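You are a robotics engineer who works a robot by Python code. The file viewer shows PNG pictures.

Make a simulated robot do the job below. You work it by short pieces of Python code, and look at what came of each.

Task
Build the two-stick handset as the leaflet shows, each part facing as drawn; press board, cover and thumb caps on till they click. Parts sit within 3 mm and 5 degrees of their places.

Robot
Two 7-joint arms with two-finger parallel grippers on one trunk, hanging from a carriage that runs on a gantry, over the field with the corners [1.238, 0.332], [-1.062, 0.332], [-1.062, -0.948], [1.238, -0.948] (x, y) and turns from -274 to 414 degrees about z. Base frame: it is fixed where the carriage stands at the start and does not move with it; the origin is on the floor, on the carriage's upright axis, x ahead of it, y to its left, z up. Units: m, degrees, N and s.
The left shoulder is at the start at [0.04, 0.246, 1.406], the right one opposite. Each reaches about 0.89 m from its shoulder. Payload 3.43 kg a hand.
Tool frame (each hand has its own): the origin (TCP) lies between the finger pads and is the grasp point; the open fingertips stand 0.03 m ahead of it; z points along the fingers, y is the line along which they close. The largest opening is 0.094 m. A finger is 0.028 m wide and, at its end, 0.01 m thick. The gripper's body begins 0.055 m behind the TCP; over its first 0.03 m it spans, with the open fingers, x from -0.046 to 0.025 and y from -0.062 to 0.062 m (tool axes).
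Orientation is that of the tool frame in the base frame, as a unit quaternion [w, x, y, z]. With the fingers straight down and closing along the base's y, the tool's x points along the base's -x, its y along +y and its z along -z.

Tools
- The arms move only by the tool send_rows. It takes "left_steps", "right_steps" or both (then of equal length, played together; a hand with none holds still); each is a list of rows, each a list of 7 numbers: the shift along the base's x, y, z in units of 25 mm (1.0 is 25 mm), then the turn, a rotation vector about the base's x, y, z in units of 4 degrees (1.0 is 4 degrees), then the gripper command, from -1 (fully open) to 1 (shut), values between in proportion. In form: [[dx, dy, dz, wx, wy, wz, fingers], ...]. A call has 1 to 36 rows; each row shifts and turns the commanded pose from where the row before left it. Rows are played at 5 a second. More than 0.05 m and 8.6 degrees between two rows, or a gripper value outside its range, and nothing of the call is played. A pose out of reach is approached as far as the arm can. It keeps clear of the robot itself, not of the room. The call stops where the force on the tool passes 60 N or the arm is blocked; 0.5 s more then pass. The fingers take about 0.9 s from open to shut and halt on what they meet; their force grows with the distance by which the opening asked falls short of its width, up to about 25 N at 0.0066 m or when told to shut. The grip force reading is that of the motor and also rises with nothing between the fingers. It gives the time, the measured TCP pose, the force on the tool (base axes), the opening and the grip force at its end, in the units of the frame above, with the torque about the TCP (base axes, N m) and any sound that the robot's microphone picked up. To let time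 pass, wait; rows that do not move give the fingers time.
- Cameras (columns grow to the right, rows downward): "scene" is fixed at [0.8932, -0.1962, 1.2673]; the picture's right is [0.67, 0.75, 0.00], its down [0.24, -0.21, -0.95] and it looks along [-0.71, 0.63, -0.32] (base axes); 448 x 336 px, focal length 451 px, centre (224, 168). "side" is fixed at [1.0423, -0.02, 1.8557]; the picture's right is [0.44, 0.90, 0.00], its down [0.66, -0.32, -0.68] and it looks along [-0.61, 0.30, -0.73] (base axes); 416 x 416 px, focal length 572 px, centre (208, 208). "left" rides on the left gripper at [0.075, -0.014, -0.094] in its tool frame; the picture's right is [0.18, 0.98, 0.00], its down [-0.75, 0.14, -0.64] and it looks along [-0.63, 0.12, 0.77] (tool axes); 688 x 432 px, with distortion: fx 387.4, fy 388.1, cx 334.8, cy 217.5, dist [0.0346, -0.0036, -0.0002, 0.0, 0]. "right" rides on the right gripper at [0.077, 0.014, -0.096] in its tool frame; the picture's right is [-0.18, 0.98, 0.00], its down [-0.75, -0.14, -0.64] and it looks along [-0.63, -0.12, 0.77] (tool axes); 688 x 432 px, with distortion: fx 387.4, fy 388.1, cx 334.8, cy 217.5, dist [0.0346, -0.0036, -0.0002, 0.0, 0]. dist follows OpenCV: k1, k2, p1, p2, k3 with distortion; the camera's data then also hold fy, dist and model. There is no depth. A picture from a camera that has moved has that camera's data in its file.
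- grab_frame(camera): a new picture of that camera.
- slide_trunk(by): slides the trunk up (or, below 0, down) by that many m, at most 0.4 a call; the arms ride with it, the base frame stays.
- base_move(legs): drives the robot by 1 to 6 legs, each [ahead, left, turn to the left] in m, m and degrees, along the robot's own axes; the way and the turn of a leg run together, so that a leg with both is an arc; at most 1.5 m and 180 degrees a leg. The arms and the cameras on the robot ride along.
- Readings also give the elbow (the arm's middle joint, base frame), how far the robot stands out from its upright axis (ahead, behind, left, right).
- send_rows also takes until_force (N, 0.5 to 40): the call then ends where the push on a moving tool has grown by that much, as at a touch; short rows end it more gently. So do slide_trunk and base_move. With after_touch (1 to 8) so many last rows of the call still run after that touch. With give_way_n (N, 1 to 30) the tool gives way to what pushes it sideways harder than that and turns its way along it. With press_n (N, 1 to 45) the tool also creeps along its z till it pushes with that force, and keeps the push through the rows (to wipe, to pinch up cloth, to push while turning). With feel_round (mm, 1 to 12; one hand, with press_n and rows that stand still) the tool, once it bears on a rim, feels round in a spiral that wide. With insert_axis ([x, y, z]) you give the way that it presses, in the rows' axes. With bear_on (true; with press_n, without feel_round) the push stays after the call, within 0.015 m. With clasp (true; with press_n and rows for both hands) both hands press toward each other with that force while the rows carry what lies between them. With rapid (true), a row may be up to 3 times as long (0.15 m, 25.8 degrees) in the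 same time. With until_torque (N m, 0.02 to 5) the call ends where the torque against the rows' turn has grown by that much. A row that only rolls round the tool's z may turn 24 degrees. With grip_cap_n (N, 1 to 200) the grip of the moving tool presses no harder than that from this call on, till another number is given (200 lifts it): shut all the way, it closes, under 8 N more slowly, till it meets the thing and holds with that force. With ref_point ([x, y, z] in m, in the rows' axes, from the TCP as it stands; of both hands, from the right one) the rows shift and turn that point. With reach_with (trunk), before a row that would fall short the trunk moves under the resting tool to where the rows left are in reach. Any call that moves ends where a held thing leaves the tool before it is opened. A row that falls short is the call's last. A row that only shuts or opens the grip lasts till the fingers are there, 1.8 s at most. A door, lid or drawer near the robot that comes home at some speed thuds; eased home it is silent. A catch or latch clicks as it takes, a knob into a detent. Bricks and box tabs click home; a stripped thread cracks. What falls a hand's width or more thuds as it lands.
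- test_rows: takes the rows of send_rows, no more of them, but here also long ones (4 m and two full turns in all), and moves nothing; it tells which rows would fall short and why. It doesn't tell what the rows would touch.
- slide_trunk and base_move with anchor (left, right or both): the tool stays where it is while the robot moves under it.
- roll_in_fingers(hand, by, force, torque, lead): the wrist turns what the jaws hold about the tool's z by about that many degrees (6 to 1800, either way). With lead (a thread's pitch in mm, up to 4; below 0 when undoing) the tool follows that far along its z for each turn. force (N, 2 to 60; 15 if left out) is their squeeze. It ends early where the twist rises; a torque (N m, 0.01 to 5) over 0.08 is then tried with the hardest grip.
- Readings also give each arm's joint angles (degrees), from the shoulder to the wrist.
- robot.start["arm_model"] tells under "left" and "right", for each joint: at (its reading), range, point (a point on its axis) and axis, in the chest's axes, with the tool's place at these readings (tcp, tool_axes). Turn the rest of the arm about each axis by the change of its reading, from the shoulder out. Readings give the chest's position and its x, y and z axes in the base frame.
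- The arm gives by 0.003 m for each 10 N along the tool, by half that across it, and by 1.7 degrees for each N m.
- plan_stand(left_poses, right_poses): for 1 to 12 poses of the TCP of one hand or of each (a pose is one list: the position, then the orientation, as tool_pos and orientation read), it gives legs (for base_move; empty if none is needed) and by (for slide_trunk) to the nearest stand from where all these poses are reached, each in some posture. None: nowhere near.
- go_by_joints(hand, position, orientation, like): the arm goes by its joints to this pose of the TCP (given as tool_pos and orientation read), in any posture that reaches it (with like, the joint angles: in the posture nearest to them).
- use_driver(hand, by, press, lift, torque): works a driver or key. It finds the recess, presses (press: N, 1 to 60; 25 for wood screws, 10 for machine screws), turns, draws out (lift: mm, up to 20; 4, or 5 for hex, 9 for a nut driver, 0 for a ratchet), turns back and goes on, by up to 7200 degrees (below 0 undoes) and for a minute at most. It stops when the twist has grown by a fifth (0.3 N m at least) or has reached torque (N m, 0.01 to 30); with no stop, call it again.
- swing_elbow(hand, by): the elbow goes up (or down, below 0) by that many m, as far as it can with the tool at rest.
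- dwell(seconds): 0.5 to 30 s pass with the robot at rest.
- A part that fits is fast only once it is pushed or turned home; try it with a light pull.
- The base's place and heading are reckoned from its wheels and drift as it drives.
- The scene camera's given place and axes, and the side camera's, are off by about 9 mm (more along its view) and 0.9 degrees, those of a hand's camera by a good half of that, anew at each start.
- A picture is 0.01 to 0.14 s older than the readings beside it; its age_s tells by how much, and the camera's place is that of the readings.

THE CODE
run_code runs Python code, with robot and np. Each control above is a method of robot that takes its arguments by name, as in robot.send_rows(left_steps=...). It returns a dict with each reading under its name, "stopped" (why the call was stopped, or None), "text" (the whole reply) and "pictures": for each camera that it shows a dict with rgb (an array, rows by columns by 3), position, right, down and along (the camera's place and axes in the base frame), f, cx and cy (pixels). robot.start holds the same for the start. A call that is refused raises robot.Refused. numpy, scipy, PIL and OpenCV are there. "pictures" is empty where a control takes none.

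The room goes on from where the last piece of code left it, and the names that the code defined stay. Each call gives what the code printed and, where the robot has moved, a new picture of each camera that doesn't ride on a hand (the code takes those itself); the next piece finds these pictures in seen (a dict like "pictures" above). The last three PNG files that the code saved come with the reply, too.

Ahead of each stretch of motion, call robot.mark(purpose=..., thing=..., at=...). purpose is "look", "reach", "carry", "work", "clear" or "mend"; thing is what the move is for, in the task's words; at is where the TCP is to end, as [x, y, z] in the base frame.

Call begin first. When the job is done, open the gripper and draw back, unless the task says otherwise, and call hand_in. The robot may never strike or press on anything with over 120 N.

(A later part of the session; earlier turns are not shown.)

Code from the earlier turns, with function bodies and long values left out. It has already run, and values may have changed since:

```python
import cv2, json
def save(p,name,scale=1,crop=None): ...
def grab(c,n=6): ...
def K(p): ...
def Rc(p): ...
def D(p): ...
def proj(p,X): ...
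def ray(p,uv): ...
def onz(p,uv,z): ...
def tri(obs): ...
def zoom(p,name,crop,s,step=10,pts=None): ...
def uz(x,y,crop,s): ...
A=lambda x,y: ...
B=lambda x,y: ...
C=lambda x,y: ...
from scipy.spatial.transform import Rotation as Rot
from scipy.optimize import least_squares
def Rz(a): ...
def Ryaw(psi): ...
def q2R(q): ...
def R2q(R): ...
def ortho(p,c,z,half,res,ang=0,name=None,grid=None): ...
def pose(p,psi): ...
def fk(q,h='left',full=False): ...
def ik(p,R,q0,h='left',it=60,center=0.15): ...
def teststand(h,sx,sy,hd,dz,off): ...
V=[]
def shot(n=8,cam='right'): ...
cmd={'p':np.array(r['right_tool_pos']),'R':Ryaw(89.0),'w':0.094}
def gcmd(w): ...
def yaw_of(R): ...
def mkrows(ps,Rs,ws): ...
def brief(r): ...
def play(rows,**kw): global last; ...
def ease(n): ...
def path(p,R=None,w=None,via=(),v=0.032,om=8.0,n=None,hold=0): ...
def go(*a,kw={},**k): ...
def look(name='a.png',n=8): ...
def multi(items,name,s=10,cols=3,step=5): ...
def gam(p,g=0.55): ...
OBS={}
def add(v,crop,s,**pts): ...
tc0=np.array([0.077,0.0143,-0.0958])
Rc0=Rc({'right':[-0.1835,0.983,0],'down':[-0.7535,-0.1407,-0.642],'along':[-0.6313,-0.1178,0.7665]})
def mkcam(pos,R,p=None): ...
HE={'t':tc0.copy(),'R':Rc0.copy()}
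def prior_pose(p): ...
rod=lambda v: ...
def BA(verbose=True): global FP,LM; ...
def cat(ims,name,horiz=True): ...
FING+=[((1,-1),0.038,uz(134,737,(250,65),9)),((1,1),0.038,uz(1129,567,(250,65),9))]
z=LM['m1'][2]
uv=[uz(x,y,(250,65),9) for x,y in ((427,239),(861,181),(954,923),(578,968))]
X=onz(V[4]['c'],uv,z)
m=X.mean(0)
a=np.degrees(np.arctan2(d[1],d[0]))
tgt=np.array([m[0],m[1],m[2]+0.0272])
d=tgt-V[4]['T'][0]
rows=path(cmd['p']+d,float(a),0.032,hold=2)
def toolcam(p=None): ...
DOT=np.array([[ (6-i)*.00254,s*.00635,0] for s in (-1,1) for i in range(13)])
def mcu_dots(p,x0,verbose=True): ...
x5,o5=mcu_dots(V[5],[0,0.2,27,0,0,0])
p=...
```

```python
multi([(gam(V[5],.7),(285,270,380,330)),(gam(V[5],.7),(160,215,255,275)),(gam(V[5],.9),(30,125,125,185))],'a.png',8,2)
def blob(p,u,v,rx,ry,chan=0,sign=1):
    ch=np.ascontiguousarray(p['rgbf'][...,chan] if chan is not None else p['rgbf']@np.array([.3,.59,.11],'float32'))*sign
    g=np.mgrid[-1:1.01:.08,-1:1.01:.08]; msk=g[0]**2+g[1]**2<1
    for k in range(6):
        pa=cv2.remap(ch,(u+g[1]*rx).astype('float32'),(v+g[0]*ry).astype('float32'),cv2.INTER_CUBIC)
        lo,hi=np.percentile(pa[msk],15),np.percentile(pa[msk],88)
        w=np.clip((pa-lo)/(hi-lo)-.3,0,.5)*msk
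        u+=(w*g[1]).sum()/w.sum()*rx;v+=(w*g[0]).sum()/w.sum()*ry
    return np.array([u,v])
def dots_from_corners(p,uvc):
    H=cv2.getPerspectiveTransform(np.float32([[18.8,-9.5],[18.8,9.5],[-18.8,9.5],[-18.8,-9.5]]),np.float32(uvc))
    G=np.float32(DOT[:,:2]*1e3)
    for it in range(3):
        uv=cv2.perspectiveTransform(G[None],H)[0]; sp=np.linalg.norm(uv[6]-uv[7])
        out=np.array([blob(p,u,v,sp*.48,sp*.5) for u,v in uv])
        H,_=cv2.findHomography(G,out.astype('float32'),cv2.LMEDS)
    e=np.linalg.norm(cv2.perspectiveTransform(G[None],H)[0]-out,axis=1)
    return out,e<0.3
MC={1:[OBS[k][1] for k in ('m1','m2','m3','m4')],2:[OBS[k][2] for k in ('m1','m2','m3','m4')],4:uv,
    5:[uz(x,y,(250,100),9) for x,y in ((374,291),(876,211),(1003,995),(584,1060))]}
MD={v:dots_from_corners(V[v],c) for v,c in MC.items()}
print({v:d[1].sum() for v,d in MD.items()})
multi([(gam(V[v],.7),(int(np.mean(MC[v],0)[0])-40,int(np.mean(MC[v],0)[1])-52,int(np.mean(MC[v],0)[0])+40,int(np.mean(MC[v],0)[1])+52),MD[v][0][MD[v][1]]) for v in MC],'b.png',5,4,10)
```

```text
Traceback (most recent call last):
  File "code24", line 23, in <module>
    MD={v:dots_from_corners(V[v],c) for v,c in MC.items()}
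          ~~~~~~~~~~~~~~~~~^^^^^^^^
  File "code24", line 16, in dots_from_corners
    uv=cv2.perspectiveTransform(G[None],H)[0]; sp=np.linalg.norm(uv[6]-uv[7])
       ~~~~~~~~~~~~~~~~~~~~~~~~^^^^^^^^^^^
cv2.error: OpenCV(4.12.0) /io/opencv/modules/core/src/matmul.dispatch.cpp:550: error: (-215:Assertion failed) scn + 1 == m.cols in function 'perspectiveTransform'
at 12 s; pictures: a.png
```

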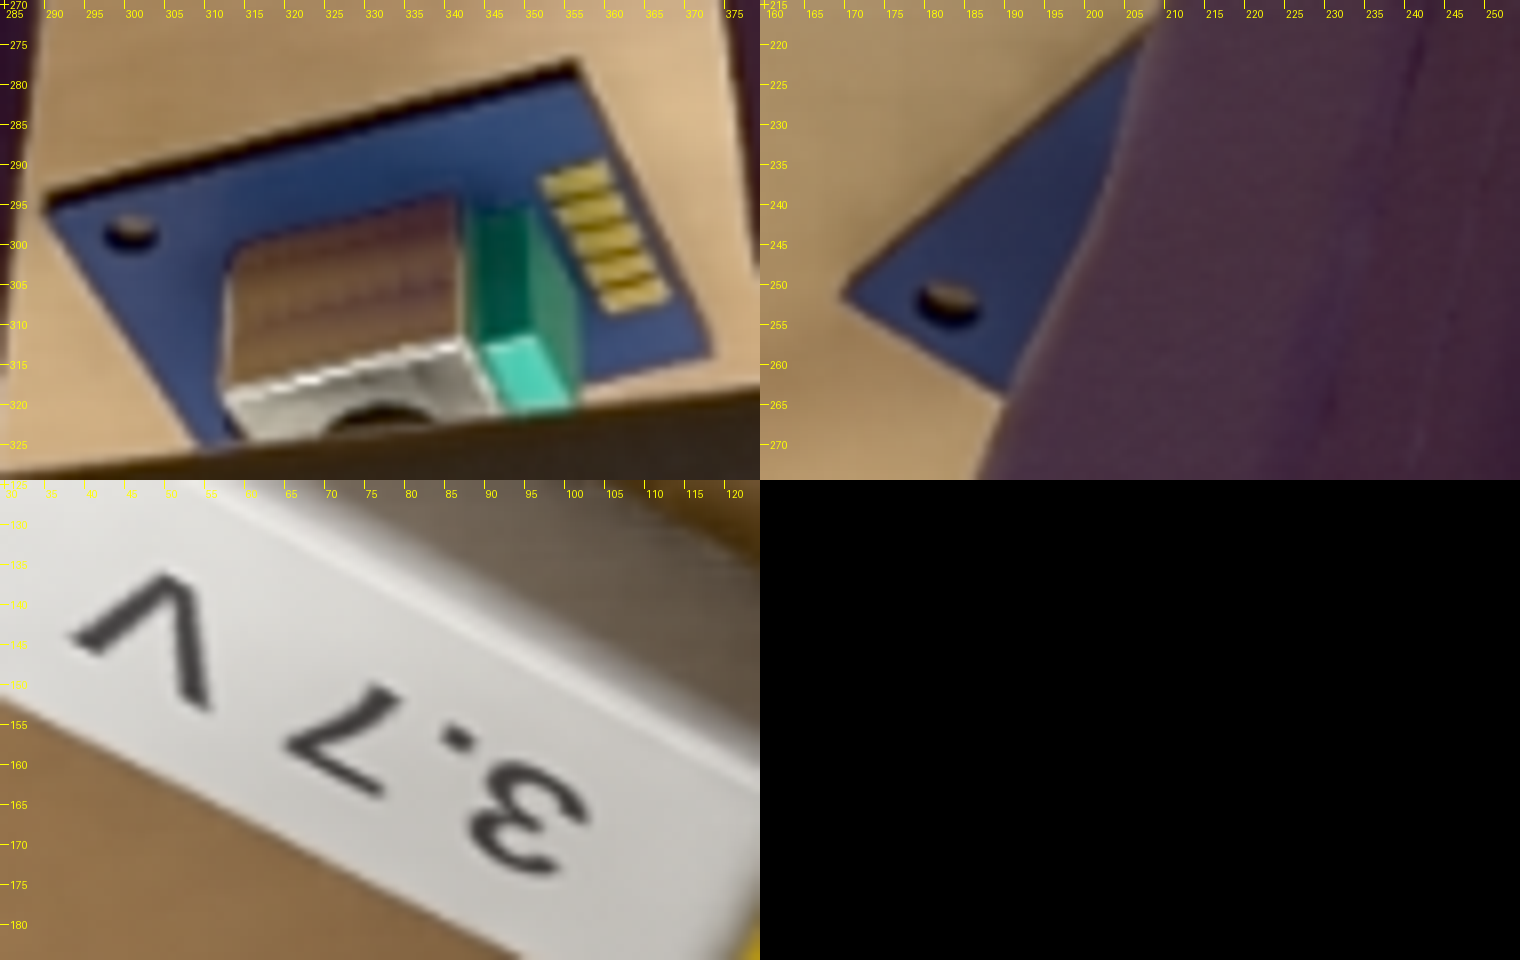

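```python
def dots_from_corners(p,uvc):
    H=cv2.getPerspectiveTransform(np.float32([[18.6,-9.4],[18.6,9.4],[-18.6,9.4],[-18.6,-9.4]]),np.float32(uvc))
    G=np.float32(DOT[:,:2]*1e3); ok=np.ones(26,bool)
    for it in range(3):
        uv=cv2.perspectiveTransform(G[None],H)[0]; sp=np.linalg.norm(uv[6]-uv[7])
        out=np.array([blob(p,u,v,sp*.48,sp*.5,1) for u,v in uv])
        e=np.linalg.norm(uv-out,axis=1); ok=e<[1.5,.6,.4][it]
        H,_=cv2.findHomography(G[ok],out[ok].astype('float32'),0)
    return out,ok
MD={v:dots_from_corners(V[v],c) for v,c in MC.items()}
print({v:d[1].sum() for v,d in MD.items()})
add(5,(285,270),8,s2c1=(40,214),s2c2=(579,79),s2c3=(716,355),s2h1=(131,234),s2pad=(606,238),s2b1=(220,398),s2b2=(468,340))
add(5,(160-95,215),8,s1c1=(838,296),s1h1=(949,306))
add(5,(30,125-60),8,bdot=(458,738),bV=(175,586),b7=(290,745))
for k in [k for k in OBS if k.startswith('m')]: OBS.pop(k)

PAR={};PRI={}
def par(**k):
    for n,(v,s) in k.items(): PAR[n]=np.atleast_1d(np.array(v,float)).copy(); PRI[n]=(PAR[n].copy(),np.ones(PAR[n].shape)*np.array(s,float))
class Track(dict):
    def __init__(s,d): s.d=d; s.used=set()
    def __getitem__(s,k): s.used.add(k); return s.d[k]
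def he(Q): h=Q['he']; return tc0+h[:3]*1e-3,rod(np.radians(h[3:]))@Rc0
def toolpose(Q,v): x=Q['v%d'%v];p,R=V[v]['pr']; return p+x[:3]*1e-3,rod(np.radians(x[3:]))@R
def camof(Q,v):
    t,R=he(Q)
    if v is None: return t,R
    p,Rt=toolpose(Q,v); return p+Rt@t,Rt@R
def pj(cam,X):
    c=(X-cam[0])@cam[1]; x=c[:,0]/c[:,2]; y=c[:,1]/c[:,2]; r2=x*x+y*y; f=1+.0346*r2-.0036*r2*r2
    return np.stack([387.4*(x*f-.0004*x*y)+334.8,388.1*(y*f-.0002*(r2+2*y*y))+217.5],1)
def regviews():
    for v,p in enumerate(V):
        if 'v%d'%v not in PAR: p['pr']=prior_pose(p); par(**{'v%d'%v:(np.zeros(6),[.6]*3+[.06]*3)})
def place(Q,obj,L):
    o=Q[obj]; L=np.atleast_2d(np.array(L,float))
    if len(o)==6: return (L*[-1,1,-1]@rod(np.radians(o[3:])).T+o[:3])*1e-3   # held: pose in tool frame
    a=np.radians(o[2]);c,s=np.cos(a),np.sin(a)
    return np.stack([o[0]+c*L[:,0]-s*L[:,1],o[1]+s*L[:,0]+c*L[:,1],Q['zt'][0]+L[:,2]],1)*1e-3
BL={}
def solve(free=None,it=8,blocks=None,verbose=True):
    regviews(); bl={k:f for k,f in BL.items() if blocks is None or blocks(k)}
    dep={}
    for k,f in bl.items(): t=Track(PAR); f(t); dep[k]=[n for n in t.used if free is None or n in free]
    names=sorted({n for d in dep.values() for n in d}); off={};N=0
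    for n in names: off[n]=N;N+=len(PAR[n])
    for i in range(it):
        A=np.zeros((N,N));b=np.zeros(N);rm={}
        for n in names:
            sl=np.arange(off[n],off[n]+len(PAR[n]));A[sl,sl]+=1/PRI[n][1]**2;b[sl]-=(PAR[n]-PRI[n][0])/PRI[n][1]**2
        for k,f in bl.items():
            if not dep[k]: continue
            r=f(PAR);cols=[];ix=[]
            for n in dep[k]:
                for j in range(len(PAR[n])):
                    PAR[n][j]+=1e-3;cols.append((f(PAR)-r)/1e-3);PAR[n][j]-=1e-3;ix.append(off[n]+j)
            J=np.array(cols).T;w=1/(1+(r/2)**2) if i>1 else 1/np.sqrt(1+(r/2)**2)
            A[np.ix_(ix,ix)]+=J.T@(J*w[:,None]);b[ix]-=J.T@(w*r);rm[k]=np.sqrt(np.mean(r**2))
        dx=np.linalg.solve(A,b)
        for n in names: PAR[n]+=dx[off[n]:off[n]+len(PAR[n])]
        if np.abs(dx).max()<3e-3 and i>2: break
    sd=np.sqrt(np.diag(np.linalg.inv(A))); global SD,RM; SD={n:sd[off[n]:off[n]+len(PAR[n])] for n in names};RM=rm
    HE['t'],HE['R']=he(PAR)
    for v in range(len(V)): V[v]['T']=toolpose(PAR,v);V[v]['c']=mkcam(*camof(PAR,v),V[v])
    if verbose: print('worst',[(k,round(x,1)) for k,x in sorted(rm.items(),key=lambda t:-t[1])[:5]])
def show(*ns):
    for n in ns: print(n,PAR[n].round(2),'+-',SD[n].round(2) if n in SD else '')
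par(he=(np.zeros(6),[4,4,4,.4,.4,.4]),fp=([0,.8,0],[1,1,.3]),zt=(840.4,5))
BL['fing']=lambda Q:((pj(he(Q),np.array([(s[0]*(14+Q['fp'][0]),s[1]*(w*500+Q['fp'][1]),30+Q['fp'][2]) for s,w,uv in FING])*1e-3)-[f[2] for f in FING])/.35).ravel()
def ptobs(key,v,obj,fn,uv,sig=.35):
    uv=np.atleast_2d(np.array(uv,float))
    BL[key]=lambda Q:((pj(camof(Q,v if len(PAR[obj])==3 else None),place(Q,obj,fn(Q)))-uv)/sig).ravel()
def lmobs(k,X0=None):
    regviews()
    if 'L'+k not in PAR: par(**{'L'+k:(tri([(mkcam(*camof(PAR,v)),uv) for v,uv in OBS[k].items()])[0]*1e3,50)})
    for v,uv in OBS[k].items(): BL[('L',k,v)]=lambda Q,v=v,uv=uv:(pj(camof(Q,v),Q['L'+k][None]*1e-3)[0]-uv)/.35
# stick: local x points away from the holes (to the pads), origin on the shaft
par(s1=([244,404.5,108],20),s2=([211.5,457.5,175.5],20),sk=([18,18,14.6,1.6,13.7,10.4,7.8,13.6,29.3,14],[2,2,2,.1,2,2,2,3,3,2]))
def skpts(Q):
    a,b,w,t,hx,hy,bw,bz,tz,px=Q['sk']
    return dict(c1=(-a,-w,t),c2=(-a,w,t),c3=(b,w,t),c4=(b,-w,t),h1=(-hx,-hy,t),h2=(-hx,hy,t),b1=(-bw,-bw,bz),b2=(-bw,bw,bz),b3=(bw,bw,bz),b4=(bw,-bw,bz),tip=(0,0,tz),pad=(px,0,t+.2))
m2={'c1':'c2','c2':'c3','c3':'c4','c4':'c1','h1':'h2','h2':'h1','b1':'b2','b2':'b3'}
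for k,o in OBS.items():
    if k[:2] in('s1','s2'):
        n=k[2:] if k[:2]=='s1' else m2.get(k[2:],k[2:])
        for v,uv_ in o.items(): ptobs((k,v),v,k[:2],lambda Q,n=n:skpts(Q)[n],uv_,.5 if n[0]=='b' else .3)
    elif len(o)>1: lmobs(k)
par(mA=([199,295.6,82],20),mB=([178,380,76],20),mk=([18.8,9.5,8.4,2.55,6.4,.3,0],[2,2,3,.3,1,.3,.5]))
mcor=lambda Q:[(sx*Q['mk'][0],sy*Q['mk'][1],Q['mk'][2]) for sx,sy in ((-1,-1),(-1,1),(1,1),(1,-1))]
mdot=lambda Q:np.array([((i-6)*Q['mk'][3]+Q['mk'][6],s*Q['mk'][4],Q['mk'][2]+Q['mk'][5]) for s in (-1,1) for i in range(13)])
for v in MC:
    o='mA' if v<3 else 'mB'
    ptobs(('mc',v),v,o,mcor,MC[v]); ok=MD[v][1]; ptobs(('md',v),v,o,lambda Q,ok=ok:mdot(Q)[ok],MD[v][0][ok],.3)
solve(); show('he','fp','zt','sk','mk','mB','s1','s2')
def vrep(vs=None):
    for v in (vs or range(len(V))): T=V[v]['T'];print(v,'T-cmd',((T[0]-V[v]['cmd'][0])*1e3).round(2),Rot.from_matrix(T[1]@V[v]['cmd'][1].T).as_rotvec(degrees=True).round(2),'dev',PAR['v%d'%v].round(2))
vrep()
print((place(PAR,'mB',mcor(PAR))-V[5]['T'][0])@V[5]['T'][1])
```

```text
Traceback (most recent call last):
  File "code25", line 11, in <module>
    MD={v:dots_from_corners(V[v],c) for v,c in MC.items()}
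          ~~~~~~~~~~~~~~~~~^^^^^^^^
  File "code25", line 9, in dots_from_corners
    H,_=cv2.findHomography(G[ok],out[ok].astype('float32'),0)
        ~~~~~~~~~~~~~~~~~~^^^^^^^^^^^^^^^^^^^^^^^^^^^^^^^^^^^
cv2.error: OpenCV(4.12.0) /io/opencv/modules/calib3d/src/fundam.cpp:390: error: (-28:Unknown error code -28) The input arrays should have at least 4 corresponding point sets to calculate Homography in function 'findHomography'
at 12 s; pictures: none, as the robot has not moved
```

```python
items=[]
for v,c in MC.items():
    H=cv2.getPerspectiveTransform(np.float32([[18.6,-9.4],[18.6,9.4],[-18.6,9.4],[-18.6,-9.4]]),np.float32(c))
    u0=cv2.perspectiveTransform(np.float32(DOT[:,:2]*1e3)[None],H)[0];sp=np.linalg.norm(u0[6]-u0[7])
    out=np.array([blob(V[v],u,w,sp*.48,sp*.5,0) for u,w in u0]);print(v,np.median(out-u0,0),np.std(out-u0,0))
    m=np.mean(c,0).astype(int); items.append((gam(V[v],.7),(m[0]-38,m[1]-52,m[0]+38,m[1]+52),u0))
multi(items,'b.png',5,4,10)
```

```text
1 [-0.0023  1.1594] [1.0084 0.9511]
2 [0.0345 1.358 ] [1.101  0.3189]
4 [0.0351 1.4435] [0.4658 0.2879]
5 [-0.2114  1.8411] [0.3114 0.3126]
at 12 s; pictures: b.png
```

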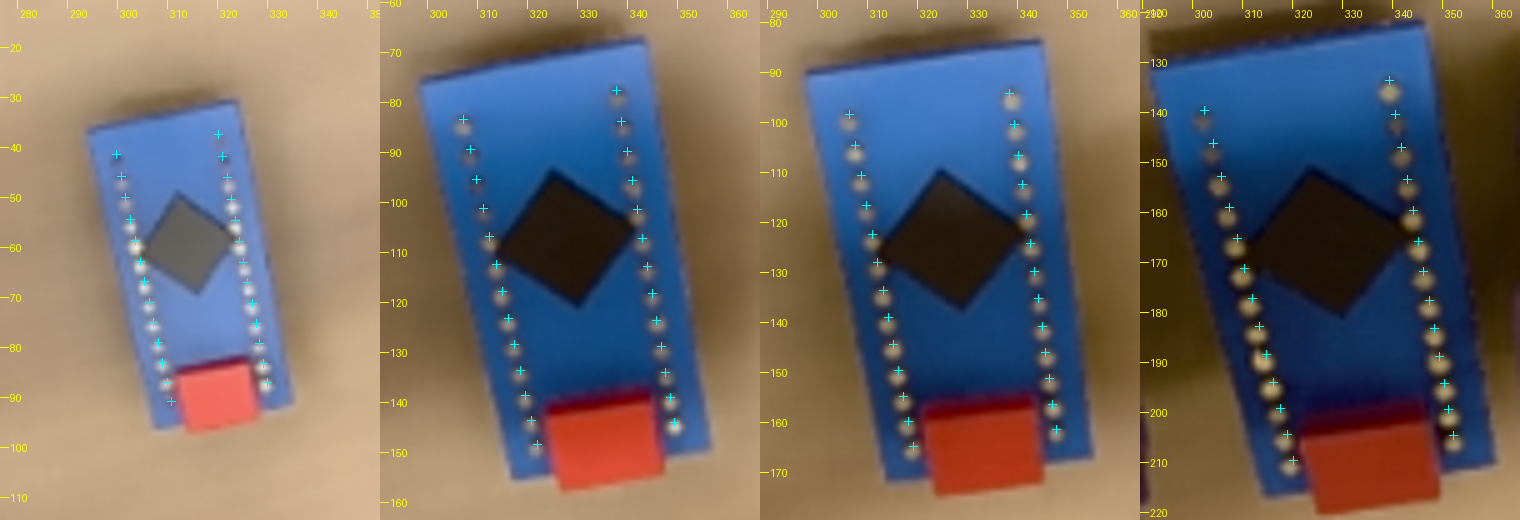

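```python
def dots_from_corners(p,uvc):
    H=cv2.getPerspectiveTransform(np.float32([[19.4,-9.4],[19.4,9.4],[-17.8,9.4],[-17.8,-9.4]]),np.float32(uvc))
    G=np.float32(DOT[:,:2]*1e3); ok=np.ones(26,bool)
    for it in range(3):
        uv=cv2.perspectiveTransform(G[None],H)[0]; sp=np.linalg.norm(uv[6]-uv[7])
        out=np.array([blob(p,u,v,sp*.48,sp*.5,0) for u,v in uv])
        e=np.linalg.norm(uv-out,axis=1); ok=e<[1.0,.6,.4][it]
        H,_=cv2.findHomography(G[ok],out[ok].astype('float32'),0)
    return out,ok
MD={v:dots_from_corners(V[v],c) for v,c in MC.items()}
print({v:d[1].sum() for v,d in MD.items()})
add(5,(285,270),8,s2c1=(40,214),s2c2=(579,79),s2c3=(716,355),s2h1=(131,234),s2pad=(606,238),s2b1=(220,398),s2b2=(468,340))
add(5,(160-95,215),8,s1c1=(838,296),s1h1=(949,306))
add(5,(30,125-60),8,bdot=(458,738),bV=(175,586),b7=(290,745))
for k in [k for k in OBS if k.startswith('m')]: OBS.pop(k)

PAR={};PRI={}
def par(**k):
    for n,(v,s) in k.items(): PAR[n]=np.atleast_1d(np.array(v,float)).copy(); PRI[n]=(PAR[n].copy(),np.ones(PAR[n].shape)*np.array(s,float))
class Track(dict):
    def __init__(s,d): s.d=d; s.used=set()
    def __getitem__(s,k): s.used.add(k); return s.d[k]
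def he(Q): h=Q['he']; return tc0+h[:3]*1e-3,rod(np.radians(h[3:]))@Rc0
def toolpose(Q,v): x=Q['v%d'%v];p,R=V[v]['pr']; return p+x[:3]*1e-3,rod(np.radians(x[3:]))@R
def camof(Q,v):
    t,R=he(Q)
    if v is None: return t,R
    p,Rt=toolpose(Q,v); return p+Rt@t,Rt@R
def pj(cam,X):
    c=(X-cam[0])@cam[1]; x=c[:,0]/c[:,2]; y=c[:,1]/c[:,2]; r2=x*x+y*y; f=1+.0346*r2-.0036*r2*r2
    return np.stack([387.4*(x*f-.0004*x*y)+334.8,388.1*(y*f-.0002*(r2+2*y*y))+217.5],1)
def regviews():
    for v,p in enumerate(V):
        if 'v%d'%v not in PAR: p['pr']=prior_pose(p); par(**{'v%d'%v:(np.zeros(6),[.6]*3+[.06]*3)})
def place(Q,obj,L):
    o=Q[obj]; L=np.atleast_2d(np.array(L,float))
    if len(o)==6: return (L*[-1,1,-1]@rod(np.radians(o[3:])).T+o[:3])*1e-3   # held: pose in tool frame
    a=np.radians(o[2]);c,s=np.cos(a),np.sin(a)
    return np.stack([o[0]+c*L[:,0]-s*L[:,1],o[1]+s*L[:,0]+c*L[:,1],Q['zt'][0]+L[:,2]],1)*1e-3
BL={}
def solve(free=None,it=8,blocks=None,verbose=True):
    regviews(); bl={k:f for k,f in BL.items() if blocks is None or blocks(k)}
    dep={}
    for k,f in bl.items(): t=Track(PAR); f(t); dep[k]=[n for n in t.used if free is None or n in free]
    names=sorted({n for d in dep.values() for n in d}); off={};N=0
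    for n in names: off[n]=N;N+=len(PAR[n])
    for i in range(it):
        A=np.zeros((N,N));b=np.zeros(N);rm={}
        for n in names:
            sl=np.arange(off[n],off[n]+len(PAR[n]));A[sl,sl]+=1/PRI[n][1]**2;b[sl]-=(PAR[n]-PRI[n][0])/PRI[n][1]**2
        for k,f in bl.items():
            if not dep[k]: continue
            r=f(PAR);cols=[];ix=[]
            for n in dep[k]:
                for j in range(len(PAR[n])):
                    PAR[n][j]+=1e-3;cols.append((f(PAR)-r)/1e-3);PAR[n][j]-=1e-3;ix.append(off[n]+j)
            J=np.array(cols).T;w=1/(1+(r/2)**2) if i>1 else 1/np.sqrt(1+(r/2)**2)
            A[np.ix_(ix,ix)]+=J.T@(J*w[:,None]);b[ix]-=J.T@(w*r);rm[k]=np.sqrt(np.mean(r**2))
        dx=np.linalg.solve(A,b)
        for n in names: PAR[n]+=dx[off[n]:off[n]+len(PAR[n])]
        if np.abs(dx).max()<3e-3 and i>2: break
    sd=np.sqrt(np.diag(np.linalg.inv(A))); global SD,RM; SD={n:sd[off[n]:off[n]+len(PAR[n])] for n in names};RM=rm
    HE['t'],HE['R']=he(PAR)
    for v in range(len(V)): V[v]['T']=toolpose(PAR,v);V[v]['c']=mkcam(*camof(PAR,v),V[v])
    if verbose: print('worst',[(k,round(float(x),1)) for k,x in sorted(rm.items(),key=lambda t:-t[1])[:5]])
def show(*ns):
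    for n in ns: print(n,PAR[n].round(2),'+-',SD[n].round(2) if n in SD else '')
par(he=(np.zeros(6),[4,4,4,.4,.4,.4]),fp=([0,.8,0],[1,1,.3]),zt=(840.4,5))
BL['fing']=lambda Q:((pj(he(Q),np.array([(s[0]*(14+Q['fp'][0]),s[1]*(w*500+Q['fp'][1]),30+Q['fp'][2]) for s,w,uv in FING])*1e-3)-[f[2] for f in FING])/.35).ravel()
def ptobs(key,v,obj,fn,uv,sig=.35):
    uv=np.atleast_2d(np.array(uv,float))
    BL[key]=lambda Q:((pj(camof(Q,v if len(PAR[obj])==3 else None),place(Q,obj,fn(Q)))-uv)/sig).ravel()
def lmobs(k,X0=None):
    regviews()
    if 'L'+k not in PAR: par(**{'L'+k:(tri([(mkcam(*camof(PAR,v)),uv) for v,uv in OBS[k].items()])[0]*1e3,50)})
    for v,uv in OBS[k].items(): BL[('L',k,v)]=lambda Q,v=v,uv=uv:(pj(camof(Q,v),Q['L'+k][None]*1e-3)[0]-uv)/.35
par(s1=([244,404.5,108],20),s2=([211.5,457.5,175.5],20),sk=([18,18,14.6,1.6,13.7,10.4,7.8,13.6,29.3,14],[2,2,2,.1,2,2,2,3,3,2]))
def skpts(Q):
    a,b,w,t,hx,hy,bw,bz,tz,px=Q['sk']
    return dict(c1=(-a,-w,t),c2=(-a,w,t),c3=(b,w,t),c4=(b,-w,t),h1=(-hx,-hy,t),h2=(-hx,hy,t),b1=(-bw,-bw,bz),b2=(-bw,bw,bz),b3=(bw,bw,bz),b4=(bw,-bw,bz),tip=(0,0,tz),pad=(px,0,t+.2))
m2={'c1':'c2','c2':'c3','c3':'c4','c4':'c1','h1':'h2','h2':'h1','b1':'b2','b2':'b3'}
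for k,o in OBS.items():
    if k[:2] in('s1','s2'):
        n=k[2:] if k[:2]=='s1' else m2.get(k[2:],k[2:])
        for v,uv_ in o.items(): ptobs((k,v),v,k[:2],lambda Q,n=n:skpts(Q)[n],uv_,.5 if n[0]=='b' else .3)
    elif len(o)>1: lmobs(k)
par(mA=([199,295.6,82],20),mB=([178,380,76],20),mk=([18.8,9.5,8.4,2.55,6.4,1.2,0],[2,2,3,.3,1,1,.05]))
mcor=lambda Q:[(sx*Q['mk'][0],sy*Q['mk'][1],Q['mk'][2]) for sx,sy in ((-1,-1),(-1,1),(1,1),(1,-1))]
mdot=lambda Q:np.array([((i-6)*Q['mk'][3]+Q['mk'][6],s*Q['mk'][4],Q['mk'][2]+Q['mk'][5]) for s in (-1,1) for i in range(13)])
for v in MC:
    o='mA' if v<3 else 'mB'
    ptobs(('mc',v),v,o,mcor,MC[v]); ok=MD[v][1]; ptobs(('md',v),v,o,lambda Q,ok=ok:mdot(Q)[ok],MD[v][0][ok],.3)
solve(); show('he','fp','zt','sk','mk','mB','s1','s2')
def vrep(vs=None):
    for v in (vs or range(len(V))): T=V[v]['T'];print(v,'T-cmd',((T[0]-V[v]['cmd'][0])*1e3).round(2),Rot.from_matrix(T[1]@V[v]['cmd'][1].T).as_rotvec(degrees=True).round(2),'dev',PAR['v%d'%v].round(2))
vrep()
print((place(PAR,'mB',mcor(PAR))-V[5]['T'][0])@V[5]['T'][1])
```

```text
{1: np.int64(22), 2: np.int64(24), 4: np.int64(25), 5: np.int64(26)}
worst [(('L', 'b7', 1), 2.5), (('s1c2', 4), 1.8), (('s1h1', 0), 1.4), (('s2c4', 1), 1.2), (('s2h1', 0), 1.1)]
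he [-0.55  2.32  2.85 -0.38  0.46 -0.18] +- [0.33 0.27 0.49 0.09 0.11 0.09]
fp [-0.16  0.8  -0.02] +- [0.09 0.1  0.3 ]
zt [840.02] +- [0.83]
sk [18.15 17.86 14.64  1.6  13.63 10.51  7.84 13.62 29.11 14.73] +- [0.11 0.12 0.07 0.1  0.11 0.07 0.09 0.18 0.19 0.14]
mk [18.96  9.59  7.82  2.55  6.51  1.34  0.  ] +- [0.1  0.06 0.57 0.01 0.03 0.13 0.05]
mB [177.86 380.47  75.62] +- [0.36 0.55 0.12]
s1 [243.66 404.87 108.  ] +- [0.46 0.55 0.19]
s2 [211.45 457.89 175.89] +- [0.43 0.67 0.17]
0 T-cmd [ 0.37  1.02 -0.1 ] [-0.03 -0.02 -0.04] dev [-0.02  0.02 -0.05  0.01  0.02 -0.01]
1 T-cmd [0.54 0.72 0.55] [ 0.1  -0.03 -0.04] dev [-0.24 -0.3   0.27  0.01 -0.03 -0.05]
2 T-cmd [1.04 1.31 0.68] [ 0.08 -0.01  0.23] dev [-0.16  0.29 -0.08  0.01  0.01  0.04]
3 T-cmd [1.49 1.16 0.31] [ 0.07 -0.   -0.08] dev [0. 0. 0. 0. 0. 0.]
4 T-cmd [ 1.04  1.18 -0.39] [-0.12 -0.09  0.1 ] dev [ 0.31  0.37 -0.63 -0.01  0.01  0.  ]
5 T-cmd [ 1.78  0.92 -0.53] [-0.28 -0.16  0.24] dev [ 0.11 -0.37  0.49 -0.02 -0.01  0.02]
[[ 0.0184 -0.0086  0.028 ]
 [ 0.0182  0.0106  0.0279]
 [-0.0197  0.0103  0.0278]
 [-0.0195 -0.0089  0.0278]]
at 12 s; pictures: none, as the robot has not moved
```

```python
d=V[5]['T'][1]@np.array([-0.0004,0.0008,0.0011])
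robot.mark(purpose='reach',thing='board',at=(cmd['p']+d).tolist())
play([[*(d/.025),0,0,0,gcmd(0.026)],[0,0,0,0,0,0,1]]); p=look()
zoom(gam(p,.7),'b.png',(250,100,410,225),9,5)
```

```text
t 13.1 stop None pos [0.1768, 0.3806, 0.8749] cmd [0.176  0.3794 0.8751] yaw 75.62 tilt [ 0.05 -0.25] F [-0.3, -0.7, -0.5] M [0.03, 0.0, -0.01] open 0.0179 grip 24.8 q [82.0, -12.8, -139.5, 63.6, -43.0, 12.0, -171.6] chest 1.4059 {"right joints allow a turn about the tool's z of": [360.0, 0.0]}
view 6 cam in tool [ 0.0768  0.014  -0.0959]
at 13 s; pictures: scene, side, a.png, b.png
```

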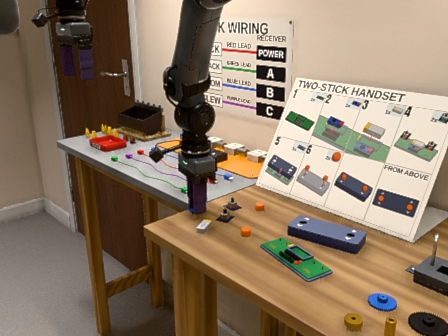

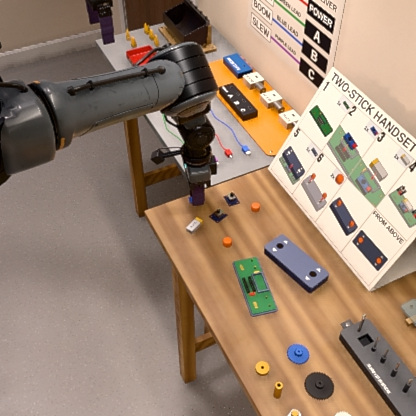

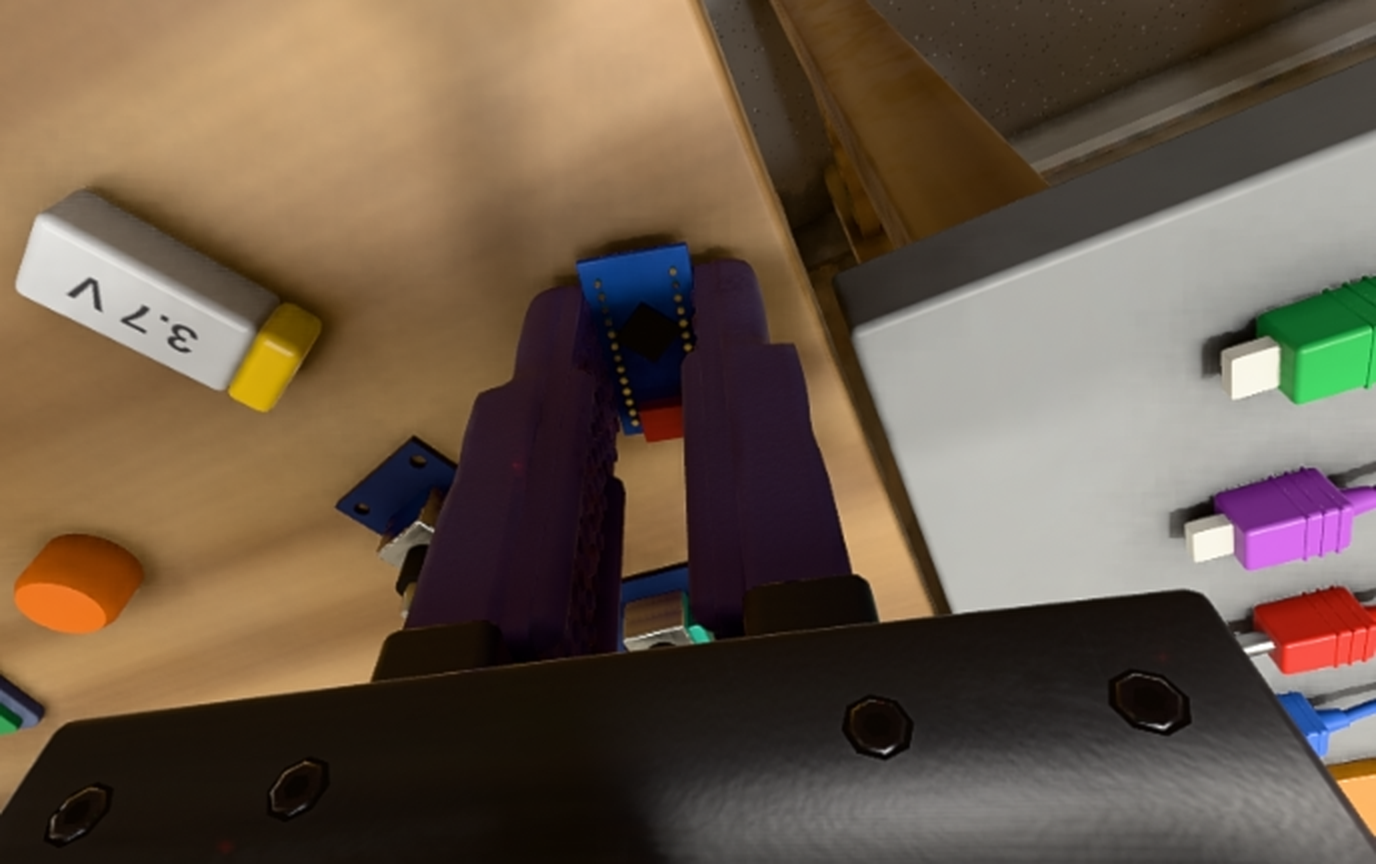

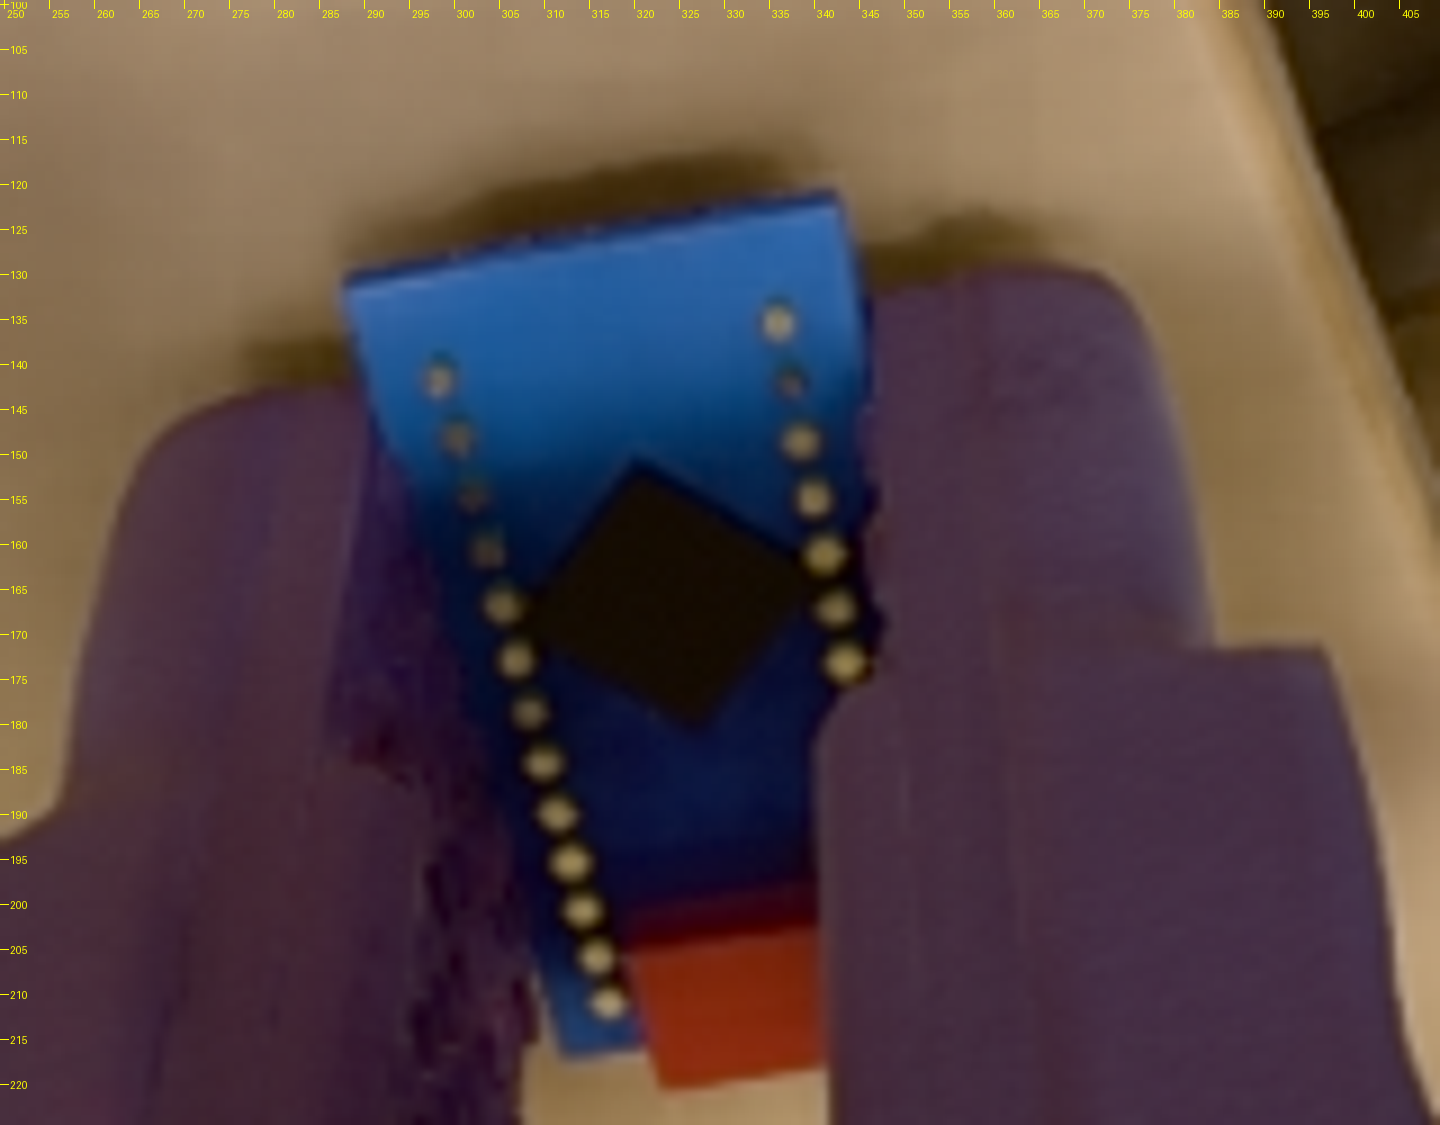

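```python
print({k:PAR[k] for k in PAR if k[0]=='L'})
robot.mark(purpose='carry',thing='board',at=[0.45,0.37,0.96])
rows=path((0.450,0.3695,0.96),-12.0,via=[cmd['p']+[0,0,0.09],(0.33,0.37,0.965)],v=0.04,hold=2)
print(len(rows),robot.test_rows(right_steps=rows)['text'])
play(rows);p=look()
zoom(gam(p,.7),'b.png',(240,0,440,225),6,10)
```

```text
{'Lcap2': array([263.8236, 495.0914, 852.4987]), 'Lpad1': array([405.3004, 379.1601, 847.0759]), 'Lpin1': array([400.3854, 407.508 , 853.3881]), 'Lpin2': array([421.6599, 403.3758, 853.0641]), 'Lhd1': array([435.9729, 366.3286, 853.8186]), 'Lhd2': array([439.8067, 379.5024, 853.0233]), 'Lbdot': array([249.2193, 337.9229, 851.7478]), 'LbV': array([252.7888, 327.6808, 853.1809]), 'Lb7': array([254.4023, 334.9855, 853.4292])}
19 every row is in reach
t 17.0 stop None pos [0.4521, 0.3712, 0.9605] cmd [0.45   0.3695 0.96  ] yaw -12.06 tilt [0. 0.] F [-0.2, -0.4, -0.4] M [-0.02, -0.01, 0.01] open 0.0179 grip 25.2 q [87.8, 38.9, -120.9, 97.0, -58.1, -5.3, -112.0] chest 1.4065 {'right_mean force': [0.22, -0.2, 0.06], "right joints allow a turn about the tool's z of": [290.0, -70.0]}
view 7 cam in tool [ 0.0777  0.0128 -0.0956]
at 17 s; pictures: scene, side, a.png, b.png
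```

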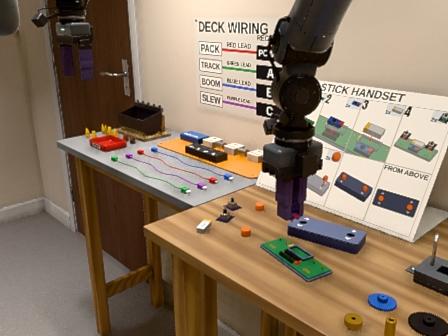

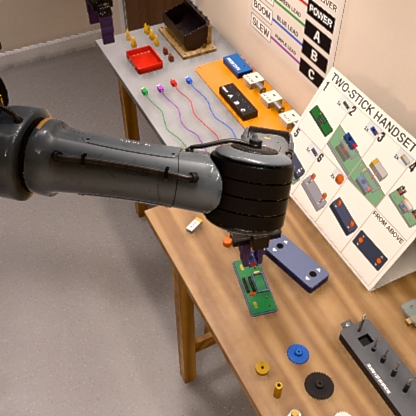

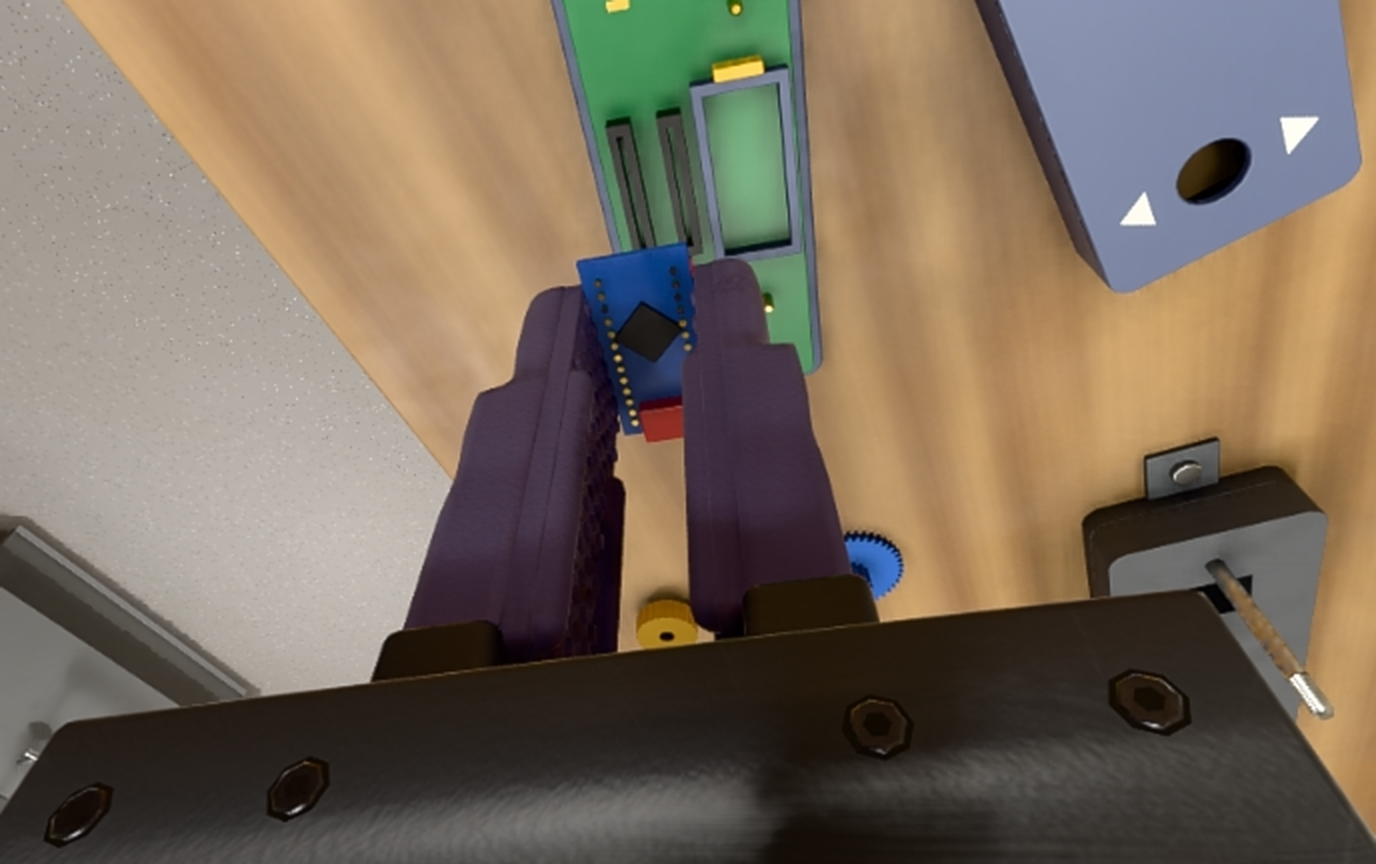

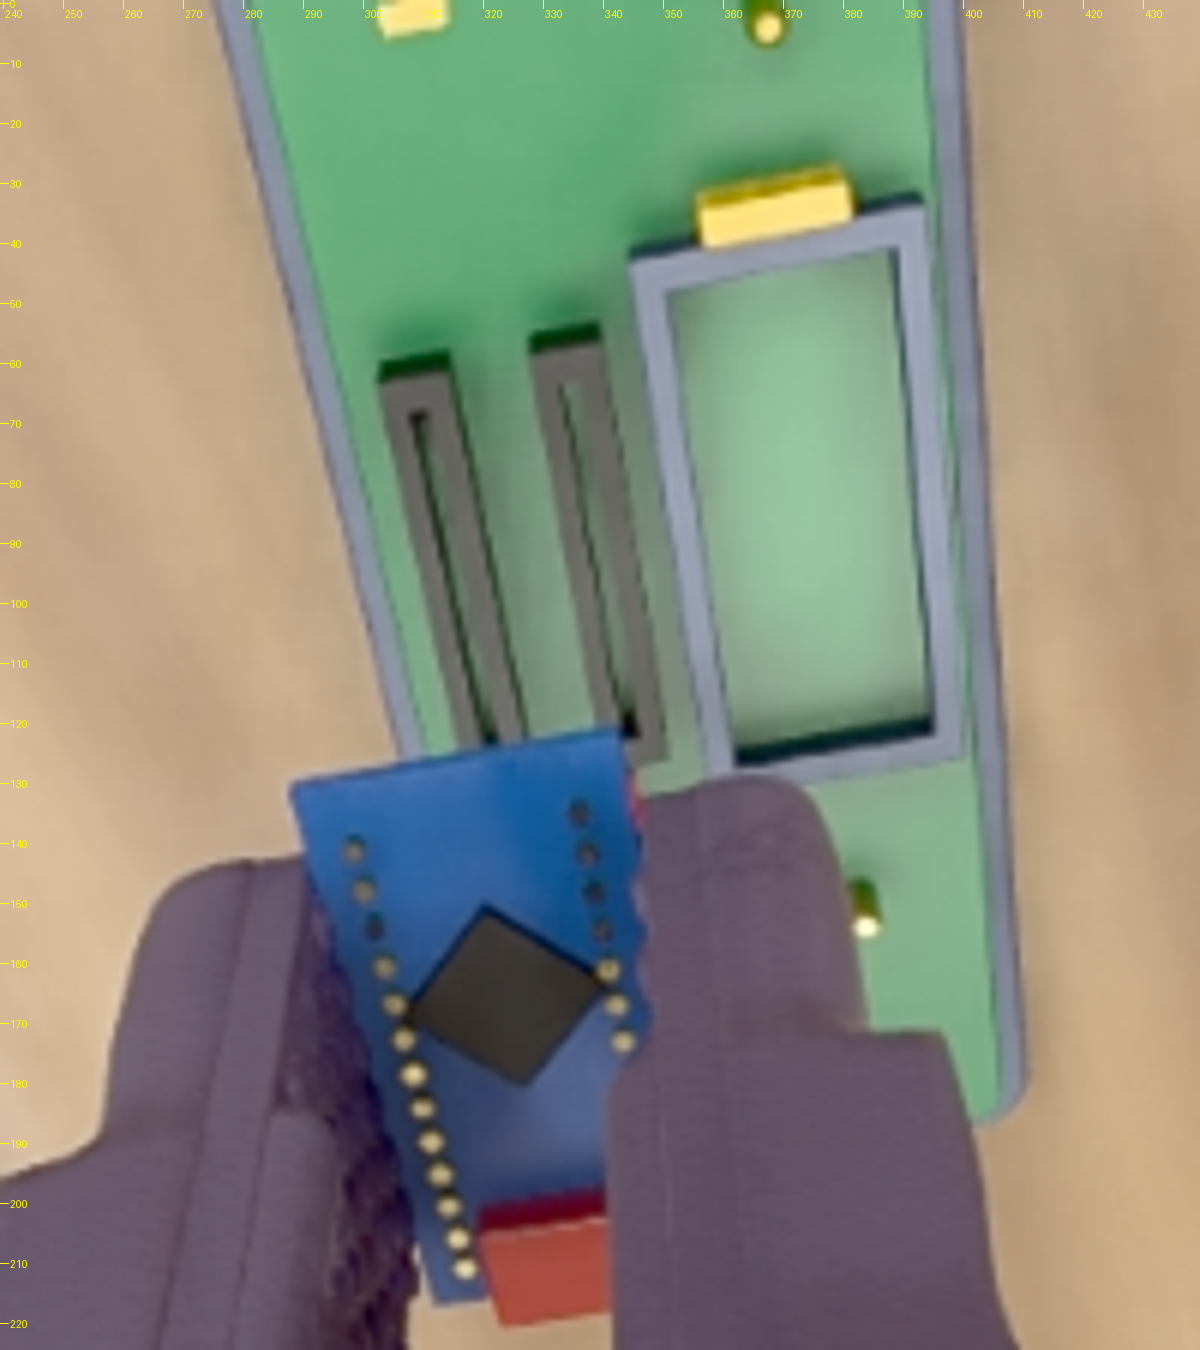

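```python
zoom(gam(V[7],.7),'a.png',(295,0,415,160),9,5)
multi([(gam(V[0],.6),(0,52,130,118)),(gam(V[1],.6),(0,214,130,280))],'b.png',11,1,10)
zoom(gam(V[2],.6),'c.png',(0,288,140,368),11,10)
```

```text
at 17 s; pictures: a.png, b.png, c.png
```

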